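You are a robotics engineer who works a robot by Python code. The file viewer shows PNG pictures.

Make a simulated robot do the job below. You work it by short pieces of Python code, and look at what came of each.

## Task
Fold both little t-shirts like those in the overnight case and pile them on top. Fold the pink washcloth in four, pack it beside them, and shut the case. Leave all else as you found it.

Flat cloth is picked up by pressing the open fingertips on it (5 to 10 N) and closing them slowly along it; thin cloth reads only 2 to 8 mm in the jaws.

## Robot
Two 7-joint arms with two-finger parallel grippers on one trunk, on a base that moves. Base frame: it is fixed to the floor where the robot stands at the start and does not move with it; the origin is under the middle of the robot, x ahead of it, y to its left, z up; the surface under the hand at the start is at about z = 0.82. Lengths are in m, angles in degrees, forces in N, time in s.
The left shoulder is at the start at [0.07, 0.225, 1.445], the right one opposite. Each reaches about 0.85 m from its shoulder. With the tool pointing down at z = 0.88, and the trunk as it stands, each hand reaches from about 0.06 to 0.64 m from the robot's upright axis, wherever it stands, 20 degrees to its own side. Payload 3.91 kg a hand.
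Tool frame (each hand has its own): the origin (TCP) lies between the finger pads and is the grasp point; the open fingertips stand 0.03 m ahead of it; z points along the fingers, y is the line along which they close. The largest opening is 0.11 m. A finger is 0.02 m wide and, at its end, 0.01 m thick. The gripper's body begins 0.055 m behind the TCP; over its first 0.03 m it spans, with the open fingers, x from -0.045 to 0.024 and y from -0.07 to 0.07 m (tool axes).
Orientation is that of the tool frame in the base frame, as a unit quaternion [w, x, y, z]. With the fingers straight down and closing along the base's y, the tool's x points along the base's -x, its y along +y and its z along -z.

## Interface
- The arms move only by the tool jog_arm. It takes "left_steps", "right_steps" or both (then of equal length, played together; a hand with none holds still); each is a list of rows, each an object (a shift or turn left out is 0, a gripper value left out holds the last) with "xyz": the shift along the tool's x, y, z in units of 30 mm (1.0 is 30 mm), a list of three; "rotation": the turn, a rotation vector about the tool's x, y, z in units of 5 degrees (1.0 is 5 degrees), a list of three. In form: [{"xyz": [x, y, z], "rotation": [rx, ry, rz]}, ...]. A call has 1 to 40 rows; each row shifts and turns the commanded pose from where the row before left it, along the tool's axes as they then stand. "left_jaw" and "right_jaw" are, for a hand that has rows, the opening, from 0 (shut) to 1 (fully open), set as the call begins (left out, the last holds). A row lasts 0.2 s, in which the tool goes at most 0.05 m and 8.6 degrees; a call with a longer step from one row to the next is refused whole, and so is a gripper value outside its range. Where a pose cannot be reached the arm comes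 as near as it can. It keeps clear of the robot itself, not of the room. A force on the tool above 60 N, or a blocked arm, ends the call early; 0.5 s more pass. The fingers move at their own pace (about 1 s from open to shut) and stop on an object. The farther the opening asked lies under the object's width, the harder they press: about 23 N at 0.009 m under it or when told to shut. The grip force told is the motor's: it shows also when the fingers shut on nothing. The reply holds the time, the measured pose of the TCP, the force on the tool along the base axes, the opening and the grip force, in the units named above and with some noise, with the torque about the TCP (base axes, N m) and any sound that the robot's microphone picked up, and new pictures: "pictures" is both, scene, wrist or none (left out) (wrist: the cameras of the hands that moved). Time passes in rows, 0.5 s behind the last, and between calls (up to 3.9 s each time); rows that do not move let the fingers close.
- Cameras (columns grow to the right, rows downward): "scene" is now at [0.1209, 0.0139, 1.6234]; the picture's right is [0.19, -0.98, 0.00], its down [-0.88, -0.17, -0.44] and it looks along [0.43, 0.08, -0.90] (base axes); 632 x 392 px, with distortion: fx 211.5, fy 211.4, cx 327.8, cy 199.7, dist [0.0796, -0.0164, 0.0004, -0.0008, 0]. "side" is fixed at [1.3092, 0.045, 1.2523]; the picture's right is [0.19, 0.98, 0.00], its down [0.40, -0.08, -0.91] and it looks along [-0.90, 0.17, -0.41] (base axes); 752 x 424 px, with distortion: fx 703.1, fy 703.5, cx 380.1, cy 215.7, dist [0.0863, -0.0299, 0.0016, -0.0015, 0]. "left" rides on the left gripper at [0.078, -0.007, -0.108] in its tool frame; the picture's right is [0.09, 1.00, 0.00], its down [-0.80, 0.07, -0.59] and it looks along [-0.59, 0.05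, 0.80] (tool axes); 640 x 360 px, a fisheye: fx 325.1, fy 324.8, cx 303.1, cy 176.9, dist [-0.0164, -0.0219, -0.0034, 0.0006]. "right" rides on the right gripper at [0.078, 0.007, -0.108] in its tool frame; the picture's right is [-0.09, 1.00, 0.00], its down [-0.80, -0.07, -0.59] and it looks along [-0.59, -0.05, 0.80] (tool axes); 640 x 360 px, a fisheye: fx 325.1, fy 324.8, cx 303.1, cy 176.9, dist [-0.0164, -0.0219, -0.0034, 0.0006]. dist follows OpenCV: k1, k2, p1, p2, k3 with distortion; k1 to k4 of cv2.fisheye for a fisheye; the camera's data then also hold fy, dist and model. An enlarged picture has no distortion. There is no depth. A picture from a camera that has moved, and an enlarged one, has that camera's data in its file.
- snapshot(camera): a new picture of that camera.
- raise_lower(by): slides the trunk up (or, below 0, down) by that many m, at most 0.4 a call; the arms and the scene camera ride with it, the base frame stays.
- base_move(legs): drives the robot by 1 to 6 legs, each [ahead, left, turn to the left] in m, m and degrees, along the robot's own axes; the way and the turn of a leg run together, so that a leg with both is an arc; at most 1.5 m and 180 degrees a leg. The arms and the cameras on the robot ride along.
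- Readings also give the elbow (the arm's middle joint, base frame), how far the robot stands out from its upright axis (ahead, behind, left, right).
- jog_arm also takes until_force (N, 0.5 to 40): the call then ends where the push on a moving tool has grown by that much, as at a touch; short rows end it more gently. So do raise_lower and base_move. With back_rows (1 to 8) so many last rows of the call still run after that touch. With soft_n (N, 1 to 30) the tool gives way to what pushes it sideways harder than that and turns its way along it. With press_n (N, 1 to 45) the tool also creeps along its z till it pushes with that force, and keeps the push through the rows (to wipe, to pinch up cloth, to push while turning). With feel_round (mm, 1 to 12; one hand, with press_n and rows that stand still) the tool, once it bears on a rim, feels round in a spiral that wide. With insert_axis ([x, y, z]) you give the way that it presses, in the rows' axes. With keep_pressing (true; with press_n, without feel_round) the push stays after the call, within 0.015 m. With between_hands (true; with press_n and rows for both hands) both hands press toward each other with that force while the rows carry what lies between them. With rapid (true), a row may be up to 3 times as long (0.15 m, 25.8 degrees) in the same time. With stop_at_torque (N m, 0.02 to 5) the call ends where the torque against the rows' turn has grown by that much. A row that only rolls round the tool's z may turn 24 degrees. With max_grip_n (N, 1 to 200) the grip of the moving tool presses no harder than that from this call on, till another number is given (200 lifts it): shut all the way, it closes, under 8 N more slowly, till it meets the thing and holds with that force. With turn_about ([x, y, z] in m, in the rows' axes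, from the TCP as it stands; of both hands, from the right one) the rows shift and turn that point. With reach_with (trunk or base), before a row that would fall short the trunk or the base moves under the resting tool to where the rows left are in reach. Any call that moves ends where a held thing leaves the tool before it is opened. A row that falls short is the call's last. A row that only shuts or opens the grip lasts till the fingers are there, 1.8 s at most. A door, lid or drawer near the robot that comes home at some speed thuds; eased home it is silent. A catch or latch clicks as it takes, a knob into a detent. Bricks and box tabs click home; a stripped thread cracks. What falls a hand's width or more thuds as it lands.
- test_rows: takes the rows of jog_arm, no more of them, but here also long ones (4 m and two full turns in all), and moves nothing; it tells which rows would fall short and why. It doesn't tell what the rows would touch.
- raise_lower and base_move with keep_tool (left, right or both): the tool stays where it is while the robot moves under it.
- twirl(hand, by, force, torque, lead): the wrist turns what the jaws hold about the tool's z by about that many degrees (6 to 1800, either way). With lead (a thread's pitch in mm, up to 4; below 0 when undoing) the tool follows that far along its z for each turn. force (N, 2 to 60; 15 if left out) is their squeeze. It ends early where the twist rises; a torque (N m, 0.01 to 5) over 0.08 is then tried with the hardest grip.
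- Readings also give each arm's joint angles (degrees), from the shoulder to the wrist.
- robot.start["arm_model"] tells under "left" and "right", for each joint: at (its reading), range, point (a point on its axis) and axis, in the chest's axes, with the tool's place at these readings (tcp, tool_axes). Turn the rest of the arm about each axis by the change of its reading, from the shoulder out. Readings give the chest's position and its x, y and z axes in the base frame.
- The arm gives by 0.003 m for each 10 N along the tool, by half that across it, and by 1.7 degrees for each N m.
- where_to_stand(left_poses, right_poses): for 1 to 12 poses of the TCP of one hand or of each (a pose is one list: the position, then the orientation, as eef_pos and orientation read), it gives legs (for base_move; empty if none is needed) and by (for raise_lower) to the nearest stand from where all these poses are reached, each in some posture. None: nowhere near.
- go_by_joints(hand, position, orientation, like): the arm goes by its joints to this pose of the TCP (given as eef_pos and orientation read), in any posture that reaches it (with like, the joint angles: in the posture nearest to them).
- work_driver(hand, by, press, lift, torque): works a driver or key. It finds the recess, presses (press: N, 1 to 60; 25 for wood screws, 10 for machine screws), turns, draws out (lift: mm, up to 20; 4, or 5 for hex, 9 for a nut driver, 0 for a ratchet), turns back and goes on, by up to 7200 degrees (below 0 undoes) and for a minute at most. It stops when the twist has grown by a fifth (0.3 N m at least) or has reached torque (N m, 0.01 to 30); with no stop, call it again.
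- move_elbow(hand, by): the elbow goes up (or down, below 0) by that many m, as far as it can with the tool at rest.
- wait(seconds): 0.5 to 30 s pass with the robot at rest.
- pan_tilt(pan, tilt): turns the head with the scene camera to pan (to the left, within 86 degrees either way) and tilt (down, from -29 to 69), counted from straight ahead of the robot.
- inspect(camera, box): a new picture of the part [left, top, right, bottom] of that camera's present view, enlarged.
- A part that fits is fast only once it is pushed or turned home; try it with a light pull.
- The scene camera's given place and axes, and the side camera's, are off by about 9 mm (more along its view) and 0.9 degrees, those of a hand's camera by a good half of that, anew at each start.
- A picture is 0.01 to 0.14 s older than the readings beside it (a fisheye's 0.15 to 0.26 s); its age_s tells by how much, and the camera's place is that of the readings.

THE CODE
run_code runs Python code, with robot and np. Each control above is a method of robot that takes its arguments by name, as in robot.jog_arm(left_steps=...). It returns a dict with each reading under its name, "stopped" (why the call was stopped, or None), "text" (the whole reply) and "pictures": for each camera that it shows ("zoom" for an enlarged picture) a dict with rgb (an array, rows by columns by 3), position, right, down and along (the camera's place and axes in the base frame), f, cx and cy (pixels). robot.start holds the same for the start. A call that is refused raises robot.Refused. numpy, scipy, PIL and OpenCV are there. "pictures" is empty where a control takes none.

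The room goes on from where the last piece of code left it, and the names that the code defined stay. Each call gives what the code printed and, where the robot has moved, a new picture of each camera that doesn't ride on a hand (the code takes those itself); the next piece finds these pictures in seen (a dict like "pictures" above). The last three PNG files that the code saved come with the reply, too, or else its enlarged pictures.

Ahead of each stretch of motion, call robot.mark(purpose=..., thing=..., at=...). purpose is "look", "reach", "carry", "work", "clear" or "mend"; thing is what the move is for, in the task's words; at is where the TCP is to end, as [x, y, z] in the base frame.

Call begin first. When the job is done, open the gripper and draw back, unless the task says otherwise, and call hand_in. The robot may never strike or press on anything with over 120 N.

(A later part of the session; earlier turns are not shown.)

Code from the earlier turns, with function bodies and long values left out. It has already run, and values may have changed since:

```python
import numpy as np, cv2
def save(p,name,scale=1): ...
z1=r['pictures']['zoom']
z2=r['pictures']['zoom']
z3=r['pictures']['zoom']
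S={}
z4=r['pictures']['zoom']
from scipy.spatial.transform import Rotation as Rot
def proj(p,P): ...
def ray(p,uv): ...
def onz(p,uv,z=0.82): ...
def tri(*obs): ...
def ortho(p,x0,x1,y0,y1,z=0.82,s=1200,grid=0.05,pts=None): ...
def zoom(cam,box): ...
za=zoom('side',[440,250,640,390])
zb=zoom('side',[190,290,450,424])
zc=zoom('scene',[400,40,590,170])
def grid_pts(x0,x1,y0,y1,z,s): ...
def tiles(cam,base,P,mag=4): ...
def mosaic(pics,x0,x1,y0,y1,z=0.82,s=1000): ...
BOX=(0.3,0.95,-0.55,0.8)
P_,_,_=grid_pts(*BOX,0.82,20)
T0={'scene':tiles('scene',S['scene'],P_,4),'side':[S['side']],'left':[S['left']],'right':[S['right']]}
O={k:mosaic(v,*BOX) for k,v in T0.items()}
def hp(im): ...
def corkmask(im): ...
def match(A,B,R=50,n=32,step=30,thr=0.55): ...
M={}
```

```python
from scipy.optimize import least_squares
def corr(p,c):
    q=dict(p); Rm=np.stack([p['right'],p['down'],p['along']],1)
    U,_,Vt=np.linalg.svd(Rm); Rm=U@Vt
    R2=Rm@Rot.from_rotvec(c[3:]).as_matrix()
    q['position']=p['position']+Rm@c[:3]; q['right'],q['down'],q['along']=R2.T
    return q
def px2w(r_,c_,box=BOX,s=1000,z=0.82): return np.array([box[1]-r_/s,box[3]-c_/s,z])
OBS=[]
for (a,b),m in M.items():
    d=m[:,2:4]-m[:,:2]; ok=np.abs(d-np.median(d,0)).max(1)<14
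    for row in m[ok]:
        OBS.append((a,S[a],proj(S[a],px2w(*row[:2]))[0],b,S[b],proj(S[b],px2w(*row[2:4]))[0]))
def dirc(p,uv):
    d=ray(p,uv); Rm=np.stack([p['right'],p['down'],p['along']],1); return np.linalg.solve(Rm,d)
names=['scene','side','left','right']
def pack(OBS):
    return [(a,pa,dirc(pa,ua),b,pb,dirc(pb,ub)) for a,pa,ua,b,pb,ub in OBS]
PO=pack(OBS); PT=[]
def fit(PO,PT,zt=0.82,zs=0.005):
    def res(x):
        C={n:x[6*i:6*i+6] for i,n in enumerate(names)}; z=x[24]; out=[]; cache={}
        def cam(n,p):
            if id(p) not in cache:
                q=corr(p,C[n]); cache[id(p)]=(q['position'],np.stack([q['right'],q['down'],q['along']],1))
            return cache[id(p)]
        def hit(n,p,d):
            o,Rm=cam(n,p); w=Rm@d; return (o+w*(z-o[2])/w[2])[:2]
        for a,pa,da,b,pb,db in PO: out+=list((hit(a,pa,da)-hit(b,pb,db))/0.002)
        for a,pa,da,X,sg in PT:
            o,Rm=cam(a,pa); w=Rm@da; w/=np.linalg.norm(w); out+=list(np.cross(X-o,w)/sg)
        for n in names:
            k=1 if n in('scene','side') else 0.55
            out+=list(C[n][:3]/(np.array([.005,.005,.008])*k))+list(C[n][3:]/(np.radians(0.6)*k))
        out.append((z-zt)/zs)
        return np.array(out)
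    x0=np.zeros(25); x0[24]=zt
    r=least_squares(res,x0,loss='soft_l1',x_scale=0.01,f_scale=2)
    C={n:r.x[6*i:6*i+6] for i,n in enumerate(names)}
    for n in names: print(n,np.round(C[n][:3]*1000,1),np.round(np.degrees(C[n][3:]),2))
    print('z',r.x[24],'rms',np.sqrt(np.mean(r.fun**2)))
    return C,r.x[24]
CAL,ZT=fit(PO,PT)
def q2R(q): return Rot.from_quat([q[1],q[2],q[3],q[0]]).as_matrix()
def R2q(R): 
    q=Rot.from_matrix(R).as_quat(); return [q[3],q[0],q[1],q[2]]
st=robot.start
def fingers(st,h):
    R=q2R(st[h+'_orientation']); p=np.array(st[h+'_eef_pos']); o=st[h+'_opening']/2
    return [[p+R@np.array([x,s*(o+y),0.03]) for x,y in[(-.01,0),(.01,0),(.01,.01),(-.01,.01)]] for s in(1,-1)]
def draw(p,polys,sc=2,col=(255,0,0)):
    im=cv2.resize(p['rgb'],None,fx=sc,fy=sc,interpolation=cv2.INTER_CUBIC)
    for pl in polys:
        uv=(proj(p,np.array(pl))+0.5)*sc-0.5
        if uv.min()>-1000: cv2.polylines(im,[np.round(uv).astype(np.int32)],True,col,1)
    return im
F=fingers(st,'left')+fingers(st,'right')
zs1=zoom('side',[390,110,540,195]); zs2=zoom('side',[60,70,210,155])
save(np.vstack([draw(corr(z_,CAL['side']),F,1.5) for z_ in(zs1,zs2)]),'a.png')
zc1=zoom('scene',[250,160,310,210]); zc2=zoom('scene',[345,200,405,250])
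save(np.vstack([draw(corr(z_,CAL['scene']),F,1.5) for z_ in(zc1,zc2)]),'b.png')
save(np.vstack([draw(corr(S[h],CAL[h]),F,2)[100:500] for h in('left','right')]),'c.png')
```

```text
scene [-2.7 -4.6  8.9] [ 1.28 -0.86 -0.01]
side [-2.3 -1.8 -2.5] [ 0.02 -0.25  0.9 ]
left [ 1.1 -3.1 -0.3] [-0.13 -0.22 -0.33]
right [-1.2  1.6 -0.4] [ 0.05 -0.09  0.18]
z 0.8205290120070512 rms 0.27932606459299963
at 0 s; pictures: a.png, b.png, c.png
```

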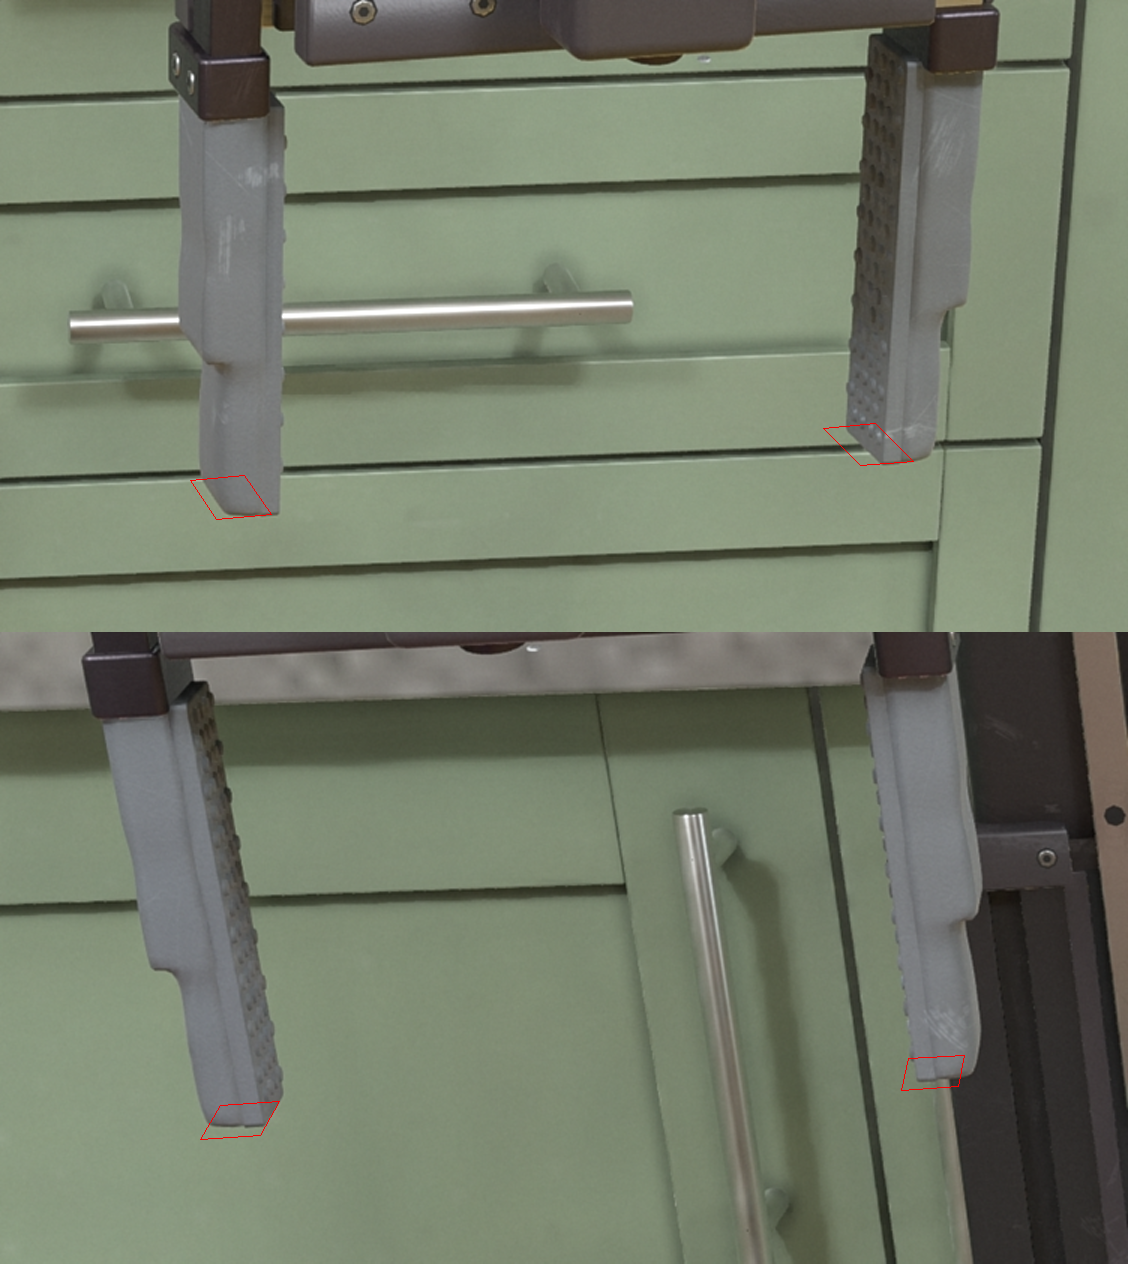

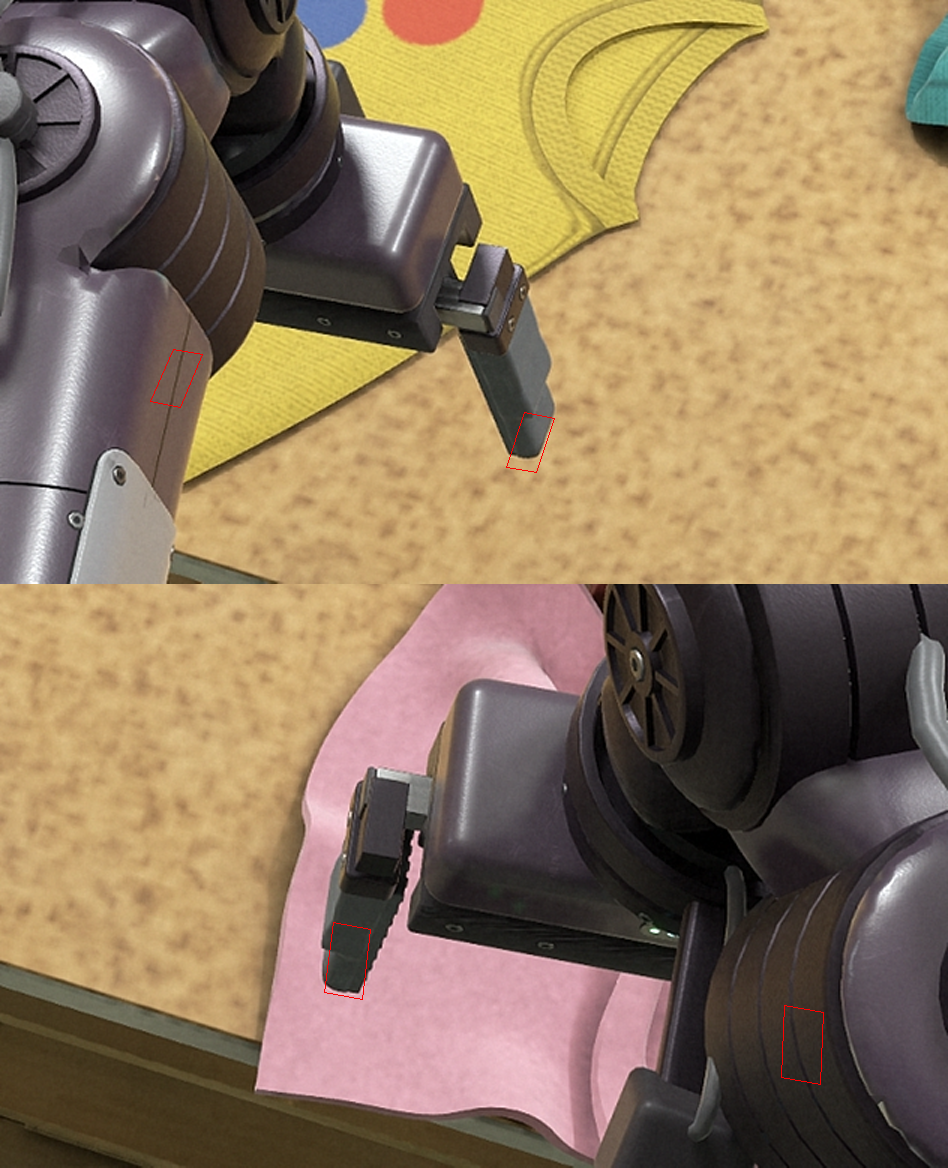

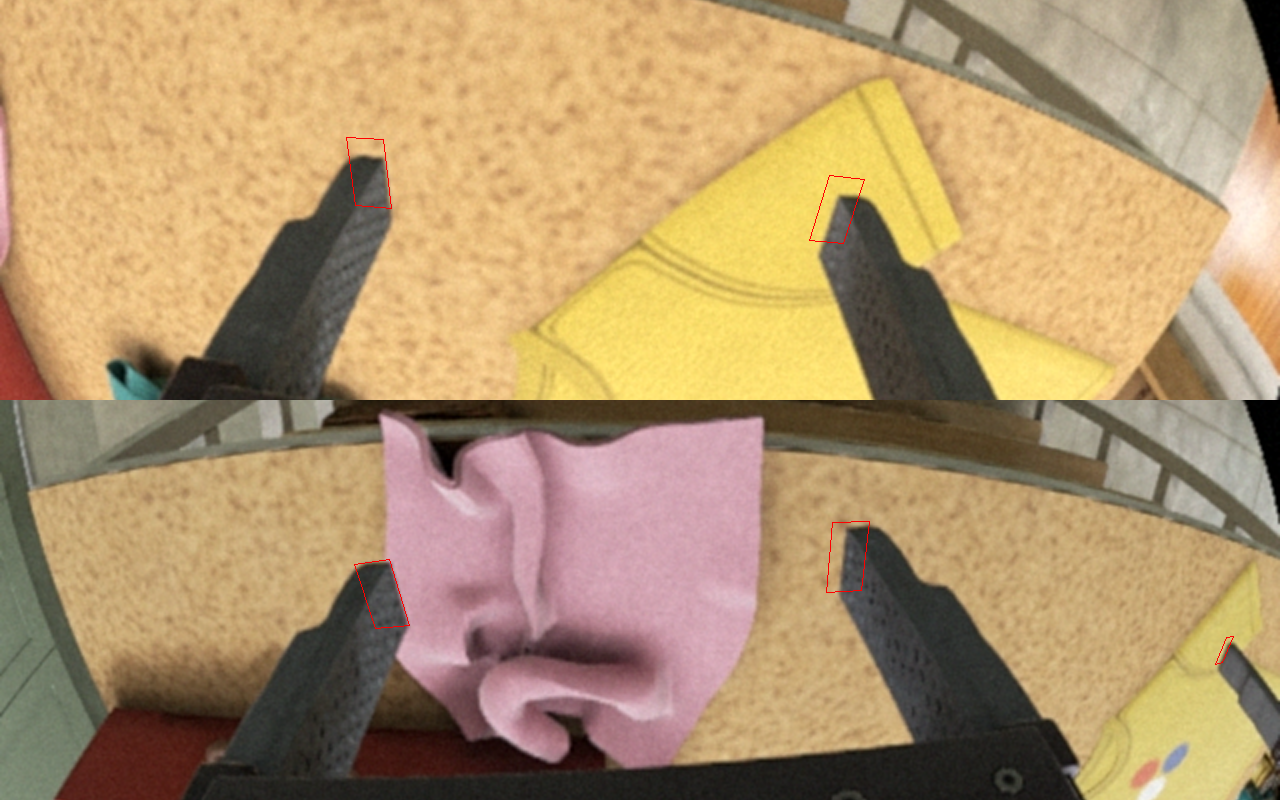

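```python
def tp(st,h,v): return np.array(st[h+'_eef_pos'])+q2R(st[h+'_orientation'])@np.array(v)
def un(uv,sc): return (np.array(uv,float)+0.5)/sc-0.5
g=0.0565
PT=[]
for z_,h,uv,y in[(zs1,'left',(279,515),-g),(zs1,'left',(884,464),g),(zs2,'right',(262,495),-g),(zs2,'right',(918,449),g)]:
    PT.append(('side',z_,dirc(z_,un(uv,1.5)),tp(st,h,[-.01,y,.029]),0.001))
for h,uv,x,y in[('left',(383,258),.01,-g),('left',(840,297),.01,g),('left',(391,320),-.01,-g),('left',(820,355),-.01,g),('right',(390,263),.01,-g),('right',(848,229),.01,g),('right',(408,328),-.01,-g),('right',(840,293),-.01,g)]:
    PT.append((h,S[h],dirc(S[h],un(uv,2)),tp(st,h,[x,y,.029]),0.001))
CAL,ZT=fit(PO,PT)
def snap(c): return corr(robot.snapshot(camera=c)['pictures'][c],CAL[c])
def zm(c,box): return corr(zoom(c,box),CAL[c])
def gridon(im,x0,x1,y0,y1,s,grid=0.05):
    H,W=im.shape[:2]; o=im.copy(); im=im.copy()
    for g in np.arange(np.ceil(x0/grid-1e-6)*grid,x1+1e-6,grid):
        r_=int(round((x1-g)*s)); cv2.line(o,(0,r_),(W,r_),(0,0,0),1)
        for i in(im,o): cv2.putText(i,'%.2f'%g,(2,r_-2),0,0.42,(255,255,255),1)
    for g in np.arange(np.ceil(y0/grid-1e-6)*grid,y1+1e-6,grid):
        c_=int(round((y1-g)*s)); cv2.line(o,(c_,0),(c_,H),(0,0,0),1)
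        for i in(im,o): cv2.putText(i,'%.2f'%g,(c_+2,12),0,0.42,(255,255,255),1)
    return cv2.addWeighted(im,0.75,o,0.25,0)
Tc=[corr(t,CAL['scene']) for t in T0['scene']]+[corr(S['scene'],CAL['scene'])]
B2=(0.3,1.05,-0.6,0.8)
save(gridon(mosaic(Tc,*B2),*B2,1000),'a.png')
Sc={k:corr(v,CAL[k]) for k,v in S.items()}
z1c=corr(z1,CAL['scene']); z2c=corr(z2,CAL['scene']); z3c=corr(z3,CAL['scene']); z4c=corr(z4,CAL['scene']); zcc=corr(zc,CAL['scene'])
print('table NL',onz(z2c,(82,293)),'FL',onz(z2c,(277,33)),'NR',onz(Sc['scene'],(493,282)),onz(Sc['right'],un((28,190),2)))
print('case rim front-left',tri((z4c,un((208,533),2)),(Sc['side'],(104,235))))
print('case rim front-right',tri((z1c,(474,329)),(Sc['right'],un((56,498),2))))
print('case bottom FR',onz(z1c,(418,359)),onz(Sc['right'],un((112,408),2)),'FL',onz(Sc['side'],(120,316)))
```

```text
scene [-2.1 -3.7  8.6] [ 1.17 -0.83 -0.28]
side [-2.  -2.4  0.5] [ 0.02 -0.41  0.76]
left [-0.8 -6.5 -1.4] [-0.14 -0.11 -0.59]
right [-3.4  1.6 -0.7] [ 0.22  0.01 -0.07]
z 0.8200788121010516 rms 0.3087812845309315
table NL [0.47394685 0.73731525 0.82      ] FL [1.00538446 0.67109216 0.82      ] NR [ 0.33315066 -0.50120917  0.82      ] [ 0.32730626 -0.50073478  0.82      ]
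case rim front-left (array([ 0.56434478, -0.12485182,  0.92575328]), [0.0002, 0.0002])
case rim front-right (array([ 0.52108127, -0.5155544 ,  0.92013249]), [0.0001, 0.0001])
case bottom FR [ 0.51968234 -0.51499834  0.82      ] [ 0.51953295 -0.51699491  0.82      ] FL [ 0.55895483 -0.12518342  0.82      ]
at 0 s; pictures: a.png
```

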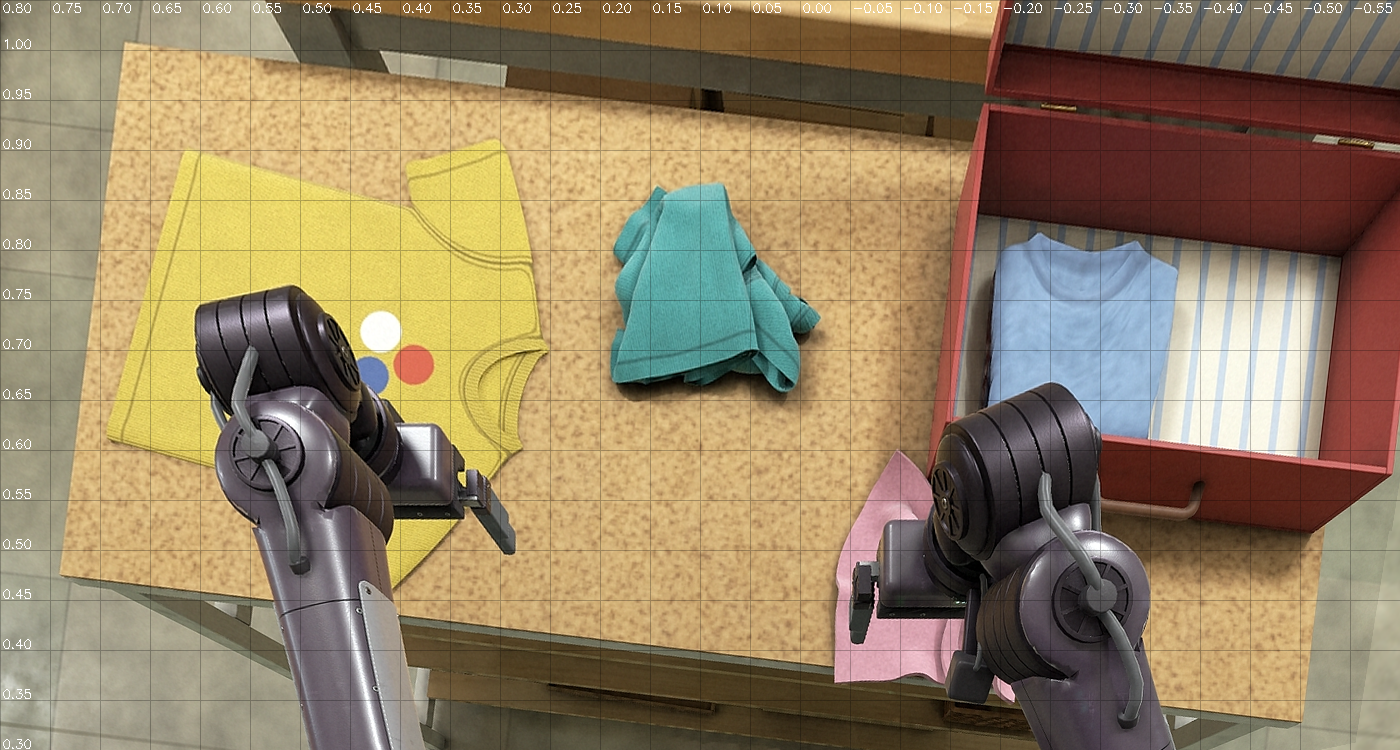

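```python
TH=np.radians(-6.7); RT=Rot.from_euler('z',TH).as_matrix()
def W(p): return RT@np.asarray(p,float)       # table frame -> base frame
def Tf(p): return RT.T@np.asarray(p,float)
def toT(p):
    q=dict(p)
    for k in('position','right','down','along'): q[k]=Tf(p[k])
    return q
np.set_printoptions(precision=3,suppress=True,linewidth=160)
ST={k:toT(v) for k,v in Sc.items()}
for nm,uv in[('shelf corner',(178,152)),('shelf far',(241,72)),('wall end',(124,157)),('wall2',(143,150)),('green cab',(562,182)),('green cab2',(600,340))]:
    print(nm,onz(ST['scene'],uv,0))
B3=(-0.2,2.0,-1.6,1.8)
save(gridon(mosaic([ST['scene']],*B3,z=0,s=400),*B3,400,0.2),'a.png')
zu=zoom('scene',[170,170,340,275]); save(zu,'b.png',2)
zl=zoom('right',[140,0,500,110]); save(zl,'c.png',2)
a=toT(z1c); 
for nm,uv in[('rim BL',(172,76)),('rim BR',(465,145)),('rim FR',(474,329)),('rim FL',(121,267))]: print(nm,onz(a,uv,0.923))
print('floor BR',onz(a,(413,189),0.826),'BL',onz(a,(165,129),0.826))
```

```text
shelf corner [0.955 1.816 0.   ]
shelf far [2.226 1.844 0.   ]
wall end [0.752 2.221 0.   ]
wall2 [0.874 2.123 0.   ]
green cab [ 1.675 -1.488  0.   ]
green cab2 [ 0.524 -1.526  0.   ]
rim BL [ 0.857 -0.057  0.923]
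rim BR [ 0.853 -0.448  0.923]
rim FR [ 0.576 -0.449  0.923]
rim FL [ 0.53  -0.049  0.923]
floor BR [ 0.846 -0.441  0.826] BL [ 0.846 -0.077  0.826]
at 0 s; pictures: a.png, b.png, c.png
```

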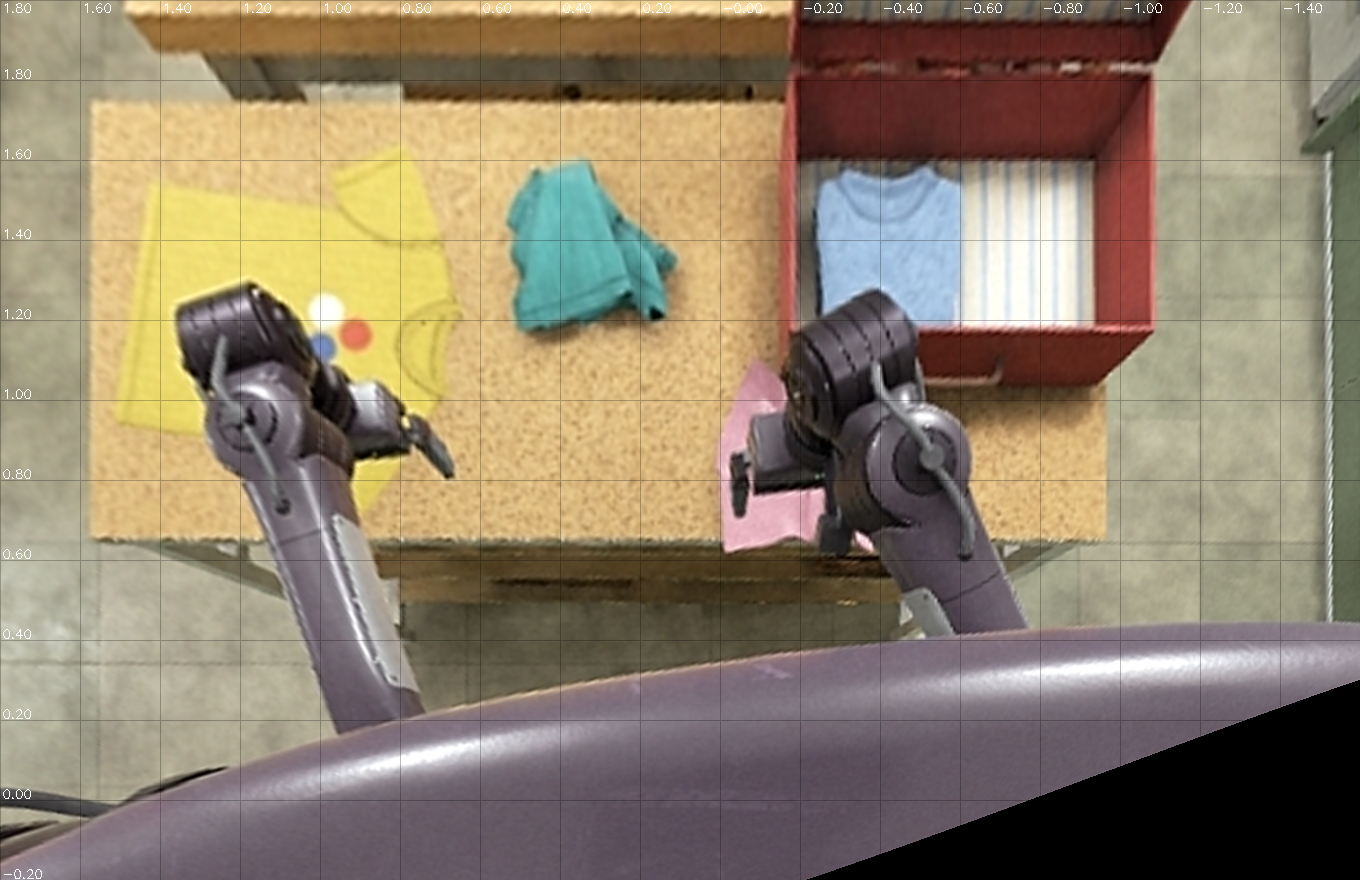

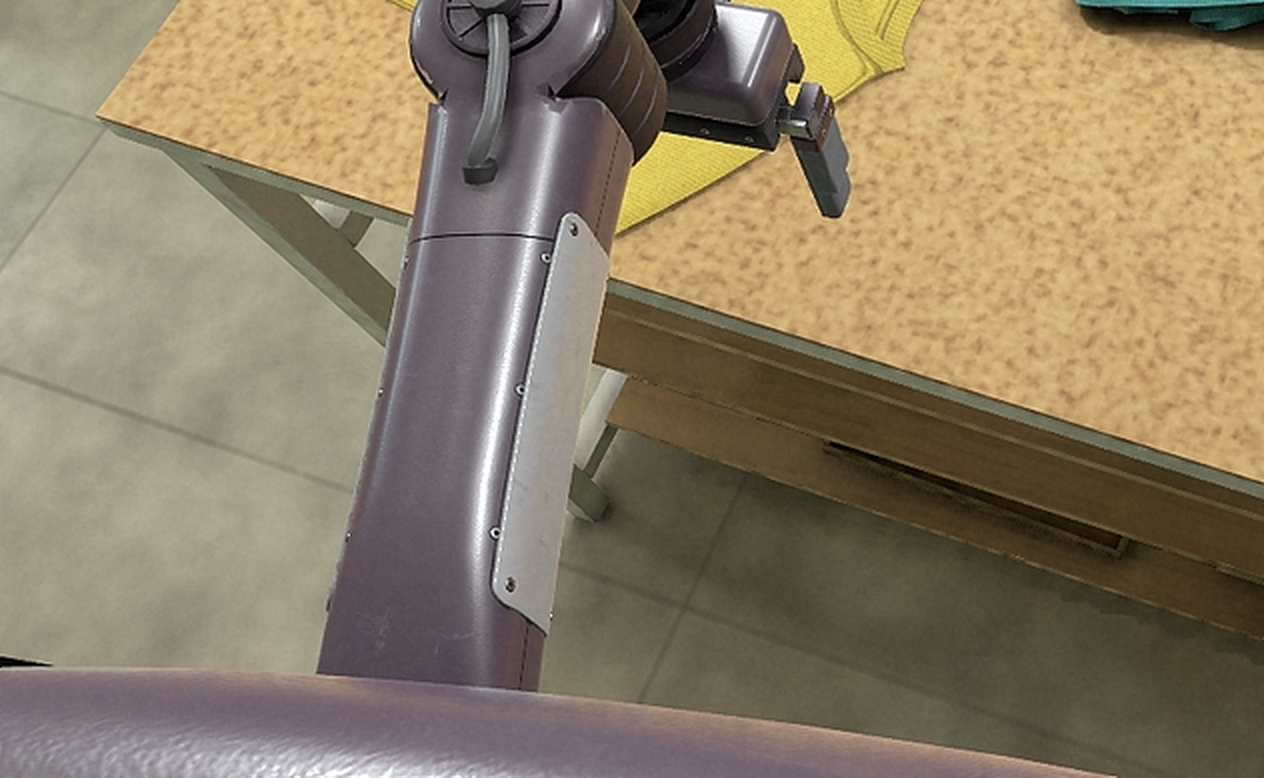

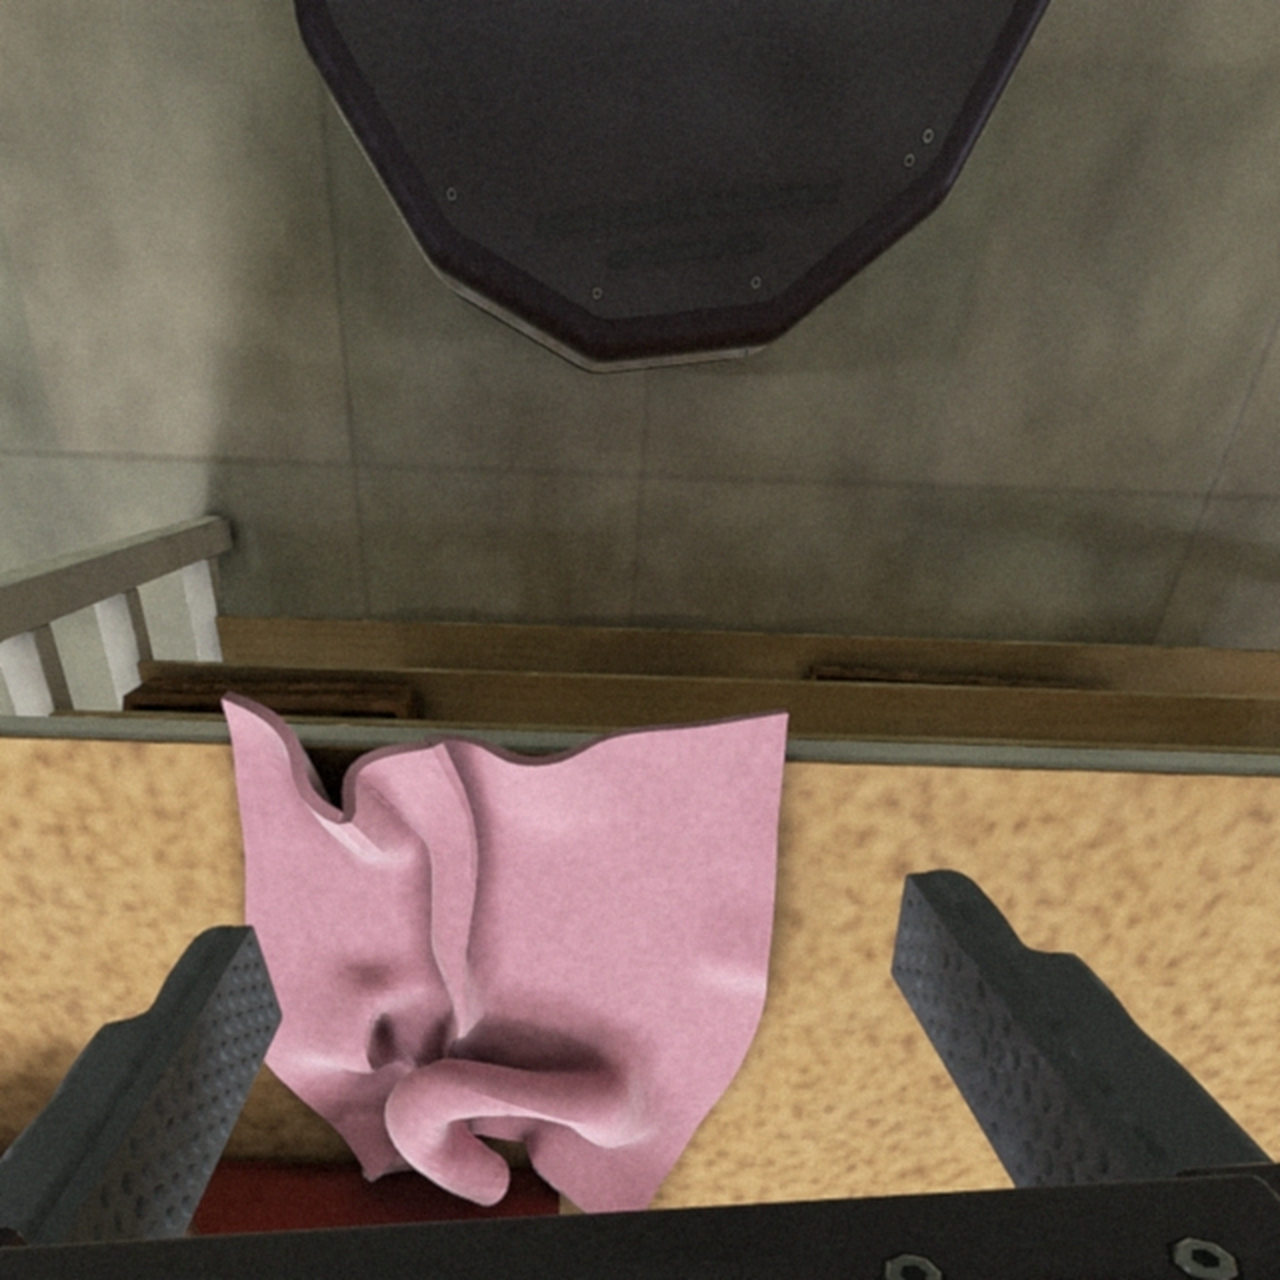

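```python
a=corr(zl,CAL['right'])
for z in(0.1,0.2,0.3):
    print(z,[onz(a,un(uv,2),z)[:2] for uv in[(597,362),(770,340),(430,262),(940,205),(300,50)]])
b=toT(corr(zu,CAL['scene'])); at=toT(a)
print('foot L',onz(b,un((597,520),2),0),'foot R',onz(at,un((228,520),2),0),onz(at,un((230,552),2),0))
for z in(0.1,0.2,0.3,0.5): print('shelf',z,onz(b,un((607,420),2),z),onz(at,un((218,618),2),z))
AM=robot.start['arm_model']
def fk(h,q):
    m=AM[h]; R=np.eye(3); t=np.zeros(3); pts=[]; axs=[]
    for i in range(7):
        p=np.array(m['point'][i]); ax=np.array(m['axis'][i]); ax=ax/np.linalg.norm(ax)
        pts.append(R@p+t); axs.append(R@ax)
        Ri=Rot.from_rotvec(ax*np.radians(q[i]-m['at'][i])).as_matrix()
        t=t+R@(p-Ri@p); R=R@Ri
    return R@np.array(m['tcp'])+t, R@np.array(m['tool_axes']).T, np.array(pts), np.array(axs)
print(fk('left',AM['left']['at'])[:2])
```

```text
0.1 [array([ 0.248, -0.064]), array([0.247, 0.092]), array([ 0.168, -0.203]), array([0.171, 0.229]), array([ 0.037, -0.283])]
0.2 [array([ 0.252, -0.067]), array([0.25 , 0.073]), array([ 0.179, -0.193]), array([0.182, 0.197]), array([ 0.061, -0.265])]
0.3 [array([ 0.255, -0.071]), array([0.254, 0.055]), array([ 0.191, -0.183]), array([0.193, 0.165]), array([ 0.085, -0.247])]
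foot L [ 0.395  0.759 -0.   ] foot R [ 0.397 -0.427  0.   ] [ 0.428 -0.43   0.   ]
shelf 0.1 [0.475 0.754 0.1  ] [ 0.477 -0.422  0.1  ]
shelf 0.2 [0.452 0.706 0.2  ] [ 0.459 -0.387  0.2  ]
shelf 0.3 [0.429 0.659 0.3  ] [ 0.441 -0.351  0.3  ]
shelf 0.5 [0.383 0.564 0.5  ] [ 0.405 -0.281  0.5  ]
(array([ 0.454,  0.316, -0.491]), array([[-1.   ,  0.007,  0.002],
       [ 0.007,  1.   ,  0.   ],
       [-0.002,  0.   , -1.   ]]))
at 0 s; pictures: none, as the robot has not moved
```

```python
from scipy.spatial.transform import Slerp
LAST=dict(robot.start)
def upd(r):
    for k,v in r.items():
        if k!='pictures': LAST[k]=v
    return r
R0=np.diag([-1.,1,-1])
def Rz(a): return Rot.from_euler('z',a,degrees=True).as_matrix()
def ori(yaw,tilt=0,tdir=0):
    # table frame; yaw 0: closing along v, camera towards the robot; fingers lean by tilt towards the heading tdir
    ax=np.array([np.sin(np.radians(tdir)),-np.cos(np.radians(tdir)),0])
    return Rot.from_rotvec(ax*np.radians(tilt)).as_matrix()@Rz(yaw)@R0
TIP=np.array([0,0,0.03])
def cur(h):  # fingertip point and orientation in the table frame
    R=RT.T@q2R(LAST[h+'_orientation']); return Tf(LAST[h+'_eef_pos'])+R@TIP,R
def rows_from(start,poses):
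    p,R=start; p=p-R@TIP; out=[]
    for q,Q in poses:
        q=np.asarray(q,float)-Q@TIP
        out.append({'xyz':[float(x) for x in R.T@(q-p)/0.03],'rotation':[float(x) for x in np.degrees(Rot.from_matrix(R.T@Q).as_rotvec())/5]})
        p,R=q,Q
    return out
def stance():
    x,y,hd=LAST['robot x, y, heading']; t=Tf([x,y,0]); return np.array([t[0],t[1],hd+6.7])
print(stance(),cur('left')[0],cur('right')[0])
def test(L=None,R=None):
    kw={}
    if L: kw['left_steps']=rows_from(cur('left'),L)
    if R: kw['right_steps']=rows_from(cur('right'),R)
    return robot.test_rows(**kw)
# relative geometry tests about the present stance (heading 6.7)
def rel(x,y,z): return Rz(6.7)@np.array([x,y,z])
for ang in(0,30,45,60):
  for sep in(0.12,0.14,0.26):
    d=np.array([np.sin(np.radians(ang)),np.cos(np.radians(ang))])*sep/2
    L=[(rel(0.43+d[0],d[1]+0.08,0.95),ori(6.7-90-ang)),(rel(0.43+d[0],d[1],0.83),ori(6.7-90-ang))]
    R_=[(rel(0.43-d[0],-d[1]-0.08,0.95),ori(6.7+90-ang)),(rel(0.43-d[0],-d[1],0.83),ori(6.7+90-ang))]
    r=test(L,R_); print(ang,sep,r['text'][:400].replace('\n',' | '))
print(r.keys())
```

```text
[0.002 0.003 6.9  ] [0.418 0.368 0.921] [ 0.37  -0.059  0.979]
0 0.12 right hand would fall short: row 1, 2 (row 1: the arm would meet the robot's body; short by 0.073 m and 79.0 degrees; another posture of the arm reaches the last pose; with reach_with the robot looks for a place from which the rows are in reach)
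0 0.14 right hand would fall short: row 1, 2 (row 1: the arm would meet the robot's body; short by 0.078 m and 79.0 degrees; another posture of the arm reaches the last pose; with reach_with the robot looks for a place from which the rows are in reach)
0 0.26 right hand would fall short: row 1, 2 (row 1: the arm would meet the robot's body; short by 0.116 m and 79.0 degrees; another posture of the arm reaches the last pose; with reach_with the robot looks for a place from which the rows are in reach)
30 0.12 right hand would fall short: row 1, 2 (row 1: the arm would meet the robot's body; short by 0.045 m and 47.0 degrees; another posture of the arm reaches the last pose; with reach_with the robot looks for a place from which the rows are in reach)
30 0.14 right hand would fall short: row 1, 2 (row 1: the arm would meet the robot's body; short by 0.046 m and 47.0 degrees; another posture of the arm reaches the last pose; with reach_with the robot looks for a place from which the rows are in reach)
30 0.26 right hand would fall short: row 1, 2 (row 1: the arm would meet the robot's body; short by 0.078 m and 49.0 degrees; another posture of the arm reaches the last pose; with reach_with the robot looks for a place from which the rows are in reach)
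45 0.12 right hand would fall short: row 1, 2 (row 1: the arm would meet the robot's body; short by 0.03 m and 31.0 degrees; another posture of the arm reaches the last pose; with reach_with the robot looks for a place from which the rows are in reach)
45 0.14 right hand would fall short: row 1, 2 (row 1: the arm would meet the robot's body; short by 0.031 m and 31.0 degrees; another posture of the arm reaches the last pose; with reach_with the robot looks for a place from which the rows are in reach)
45 0.26 right hand would fall short: row 1, 2 (row 1: the arm would meet the robot's body; short by 0.06 m and 34.0 degrees; another posture of the arm reaches the last pose; with reach_with the robot looks for a place from which the rows are in reach)
60 0.12 right hand would fall short: row 1 (row 1: the arm would meet the robot's body; short by 0.015 m and 13.0 degrees; another posture of the arm reaches the last pose; with reach_with the robot looks for a place from which the rows are in reach)
60 0.14 right hand would fall short: row 1 (row 1: the arm would meet the robot's body; short by 0.015 m and 13.0 degrees; another posture of the arm reaches the last pose; with reach_with the robot looks for a place from which the rows are in reach)
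60 0.26 right hand would fall short: row 1 (row 1: the arm would meet the robot's body; short by 0.03 m and 14.0 degrees; another posture of the arm reaches the last pose; with reach_with the robot looks for a place from which the rows are in reach)
dict_keys(['stopped', 'text', 'right hand would fall short', 'pictures'])
at 0 s; pictures: scene, side
```

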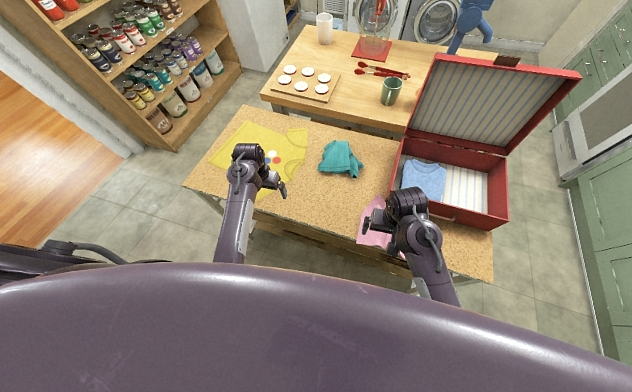

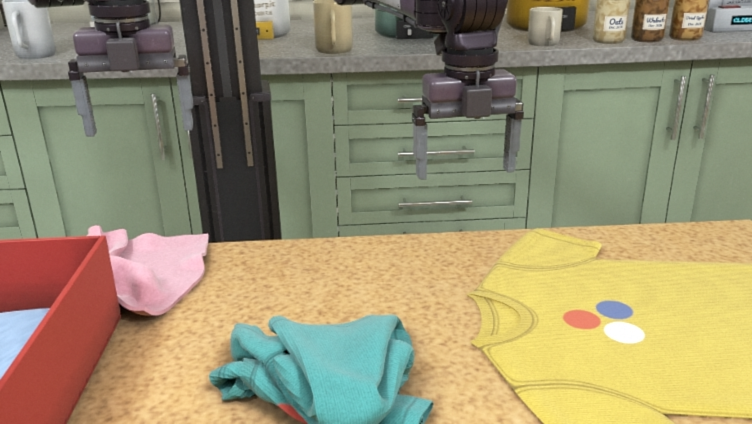

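```python
def show(r): print('   ',r['text'][:330].replace('\n',' | '))
for ang in(0,30,45,60):
  for sep in(0.11,0.13,0.15,0.26):
    d=np.array([np.sin(np.radians(ang)),np.cos(np.radians(ang))])*sep/2
    L=[(rel(0.45,0.25,0.86),ori(6.7)),(rel(0.43+d[0],d[1]+0.08,0.86),ori(6.7-90-ang)),(rel(0.43+d[0],d[1],0.83),ori(6.7-90-ang))]
    R_=[(rel(0.43,-0.15,0.86),ori(6.7)),(rel(0.43-d[0],-d[1]-0.08,0.86),ori(6.7+90-ang)),(rel(0.43-d[0],-d[1],0.83),ori(6.7+90-ang))]
    print(ang,sep,end=''); show(test(L,R_))
```

```text
0 0.11    every row is in reach
0 0.13    every row is in reach
0 0.15    every row is in reach
0 0.26    every row is in reach
30 0.11    every row is in reach
30 0.13    every row is in reach
30 0.15    every row is in reach
30 0.26    every row is in reach
45 0.11    every row is in reach
45 0.13    every row is in reach
45 0.15    every row is in reach
45 0.26    every row is in reach
60 0.11    every row is in reach
60 0.13    every row is in reach
60 0.15    every row is in reach
60 0.26    every row is in reach
at 0 s; pictures: scene, side
```

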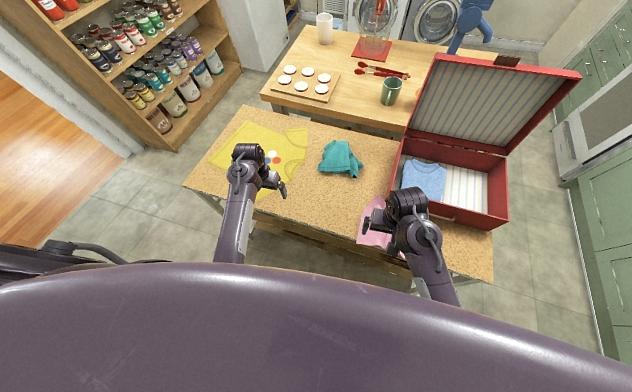

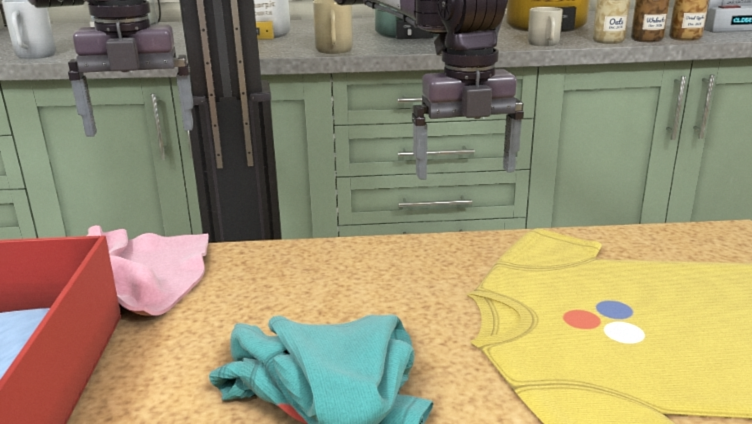

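```python
for ang,sep in[(0,0.0),(0,0.06),(0,0.09),(90,0.11),(90,0.15),(90,0.26),(110,0.26)]:
    d=np.array([np.sin(np.radians(ang)),np.cos(np.radians(ang))])*sep/2
    L=[(rel(0.45,0.25,0.86),ori(6.7)),(rel(0.41+d[0],d[1]+0.08,0.86),ori(6.7-90-min(ang,50))),(rel(0.41+d[0],d[1],0.83),ori(6.7-90-min(ang,50)))]
    R_=[(rel(0.43,-0.15,0.86),ori(6.7)),(rel(0.41-d[0],-d[1]-0.08,0.86),ori(6.7+90-min(ang,50))),(rel(0.41-d[0],-d[1],0.83),ori(6.7+90-min(ang,50)))]
    print(ang,sep,end=''); show(test(L,R_))
```

```text
0 0.0    left hand would fall short: row 3 (row 3: the arm would meet the other arm; short by 0.034 m and 0.0 degrees; another posture of the arm reaches the last pose; with reach_with the robot looks for a place from which the rows are in reach) | right hand would fall short: row 3 (row 3: the arm would meet the other arm; short by 0.034 
0 0.06    every row is in reach
0 0.09    every row is in reach
90 0.11    every row is in reach
90 0.15    every row is in reach
90 0.26    every row is in reach
110 0.26    left hand would fall short: row 3 (row 3: the arm would meet the robot's body; short by 0.023 m and 0.0 degrees; the last pose is in reach with the trunk moved by -0.1 m; with reach_with the robot looks for a place from which the rows are in reach)
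at 0 s; pictures: scene, side
```

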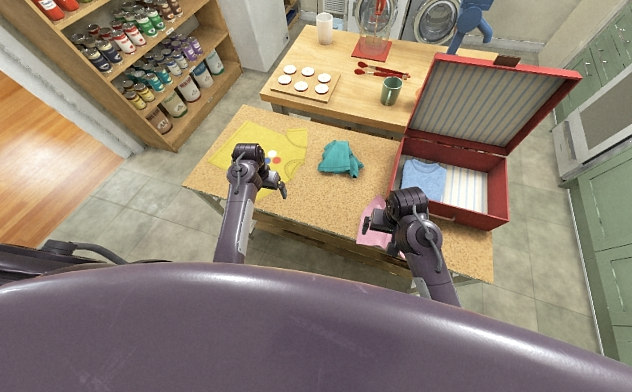

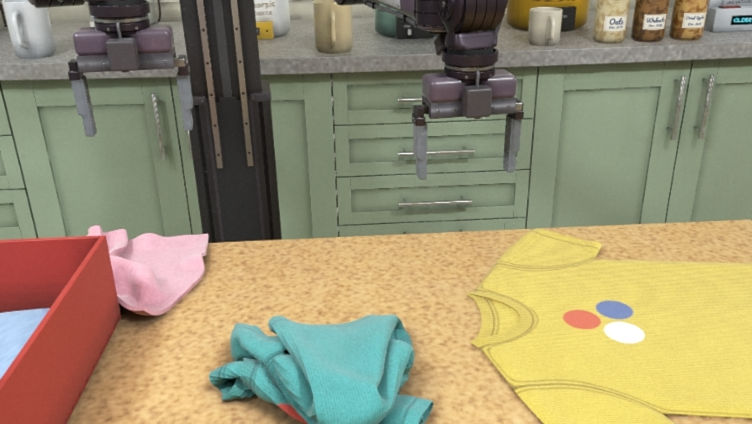

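```python
from scipy.interpolate import PchipInterpolator, CubicSpline
def dense(wps,ts,N=600):
    P=np.array([w[0] for w in wps],float); tt=np.linspace(ts[0],ts[-1],N)
    pos=PchipInterpolator(ts,P)(tt) if len(wps)>2 else P[0]+np.outer((tt-ts[0])/(ts[-1]-ts[0]),P[1]-P[0])
    rot=Slerp(ts,Rot.from_matrix(np.array([w[1] for w in wps])))(tt)
    return pos,rot
def plan(L=None,R=None,v=0.04,w=7.5,ease=True,start=None):
    H={h:[(start or {}).get(h) or cur(h)]+[(np.asarray(p,float),Q) for p,Q in x] for h,x in(('left',L),('right',R)) if x}
    n=len(next(iter(H.values()))); seg=np.zeros(n-1)
    for x in H.values():
        assert len(x)==n
        for i in range(n-1):
            seg[i]=max(seg[i],np.linalg.norm(x[i+1][0]-x[i][0])/v,np.degrees(Rot.from_matrix(x[i][1].T@x[i+1][1]).magnitude())/w,1e-3)
    ts=np.r_[0,np.cumsum(seg)]; D={h:dense(x,ts) for h,x in H.items()}; c=np.zeros(599)
    for pos,rot in D.values():
        tcp=pos-rot.apply(TIP)
        c=np.maximum(c,np.maximum(np.linalg.norm(np.diff(tcp,axis=0),axis=1)/v,np.degrees((rot[:-1].inv()*rot[1:]).magnitude())/w))
    s=np.r_[0,np.cumsum(c+1e-9)]; tot=s[-1]
    k=max(1,int(np.ceil(tot+(1.0 if ease and tot>1 else 0)))); wt=np.ones(k)
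    if ease and k>2: wt[0]=wt[-1]=0.5
    f=np.interp(np.cumsum(wt)/wt.sum()*tot,s,np.arange(600)); out={}
    for h,(pos,rot) in D.items():
        pp=np.stack([np.interp(f,np.arange(600),pos[:,j]) for j in range(3)],1)
        out[h]=list(zip(pp,Slerp(np.arange(600),rot)(np.clip(f,0,599)).as_matrix()))
    return out
def brief(r=None):
    if r is not None and r.get('stopped'): print('STOPPED:',r['stopped'])
    if r is not None:
        for ln in r['text'].split('\n'):
            if not any(ln.startswith(k) for k in('clock','left_','right_','trunk travel','robot x','stands out','chest','head pan')): print('  >',ln[:400])
    for h in('left','right'):
        print(h,'tip',cur(h)[0],'F',Tf(LAST[h+'_wrist_force']).round(1),'open',LAST[h+'_opening'],'grip',LAST[h+'_grasp_force'],'q',np.round(LAST[h+'_joint angles']).astype(int),'elb',Tf(LAST[h+'_elbow']))
    print('stance',stance(),'chest z',LAST['chest position'][2],'t',LAST['clock'])
def tst(pl):
    kw={}
    for h,x in pl.items():
        if len(x)>40: x=[x[int(i)] for i in np.linspace(len(x)/40-1+0.5,len(x)-1,40)]
        kw[h+'_steps']=rows_from(cur(h),x)
    t=robot.test_rows(**kw)['text']; return t
def run(pl,lj=None,rj=None,check=True,quiet=False,**kw):
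    if check:
        t=tst(pl)
        if 'every row is in reach' not in t: print('NOT RUN:',t); raise RuntimeError('unreachable')
    n=len(next(iter(pl.values()))); rows={h:rows_from(cur(h),x) for h,x in pl.items()}
    for i in range(0,n,40):
        a={h+'_steps':x[i:i+40] for h,x in rows.items()}
        if i==0:
            if lj is not None: a['left_jaw']=lj
            if rj is not None: a['right_jaw']=rj
        r=upd(robot.jog_arm(**a,**kw))
        if r['stopped']: break
    if not quiet or r['stopped']: brief(r)
    return r
def mark(purpose,thing,tip,R=None):
    R=ori(0) if R is None else R
    robot.mark(purpose=purpose,thing=thing,at=[float(x) for x in W(np.asarray(tip,float)-R@TIP)])
def drive(*targets,**kw):
    s=stance(); legs=[]
    for t in targets:
        t=np.array(t,float); d=Rz(-s[2])[:2,:2]@(t[:2]-s[:2]); a=np.radians(t[2]-s[2])
        if ARC and abs(a)>1e-3:
            Mx=np.array([[np.sin(a),-(1-np.cos(a))],[1-np.cos(a),np.sin(a)]])/a; d=np.linalg.solve(Mx,d)
        legs.append([float(d[0]),float(d[1]),float(t[2]-s[2])]); s=t
    r=upd(robot.base_move(legs=legs,**kw)); brief(r); return r
ARC=True
mark('reach','yellow t-shirt',[0.66,0.63,0.921])
r=drive((0.12,0.40,-10))
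```

```text
left tip [0.625 0.627 0.921] F [-0.4 -0.   1.5] open 0.1098 grip 0.0 q [  3   1  14  89  -2 -93 -12] elb [0.264 0.608 1.147]
right tip [0.455 0.232 0.979] F [-0.5  1.7  1.5] open 0.1098 grip 0.1 q [ -11    5  -23  114    1 -102   23] elb [0.107 0.152 1.147]
stance [  0.123   0.4   -10.1  ] chest z 1.4448 t 2.9
at 3 s; pictures: scene, side
```

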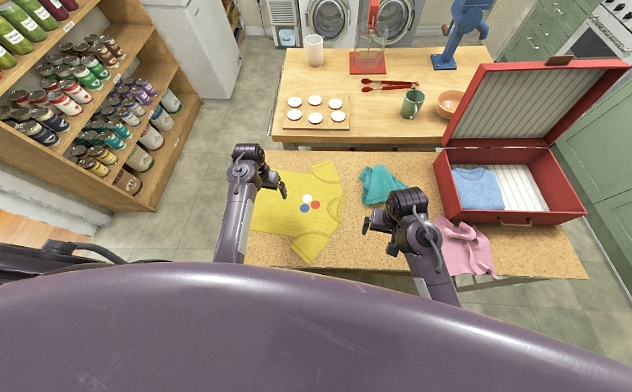

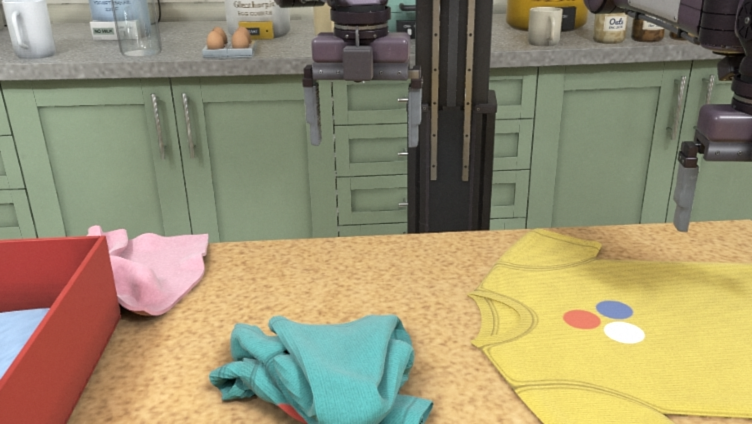

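```python
def snapT(c): return toT(snap(c))
def zT(c,box): return toT(zm(c,box))
def pics(c,box,z=0.82,mag=4):
    b=snapT(c); P,_,_=grid_pts(*box,z,40)
    return [toT(corr(t,CAL[c])) for t in tiles(c,b,P,mag)]+[b]
def top(c,box,z=0.82,s=1500,mag=4,name=None,grid=0.05):
    ps=pics(c,box,z,mag); im=gridon(mosaic(ps,*box,z=z,s=s),*box,s,grid)
    if name: save(im,name)
    return ps,im
def zat(c,P,half):
    b=snapT(c); uv=proj(b,P)[0]; h,w=b['rgb'].shape[:2]; hv=half*h/w
    return zT(c,[max(0,uv[0]-half),max(0,uv[1]-hv),min(w,uv[0]+half),min(h,uv[1]+hv)])
ps1,_=top('scene',(0.35,0.95,-0.1,0.8),name='a.png')
zp=zat('scene',[0.7,-0.19,0.86],53); save(zp,'b.png',2)
zt1=zat('scene',[0.73,0.16,0.85],53); save(zt1,'c.png',2)
```

```text
at 3 s; pictures: a.png, b.png, c.png
```

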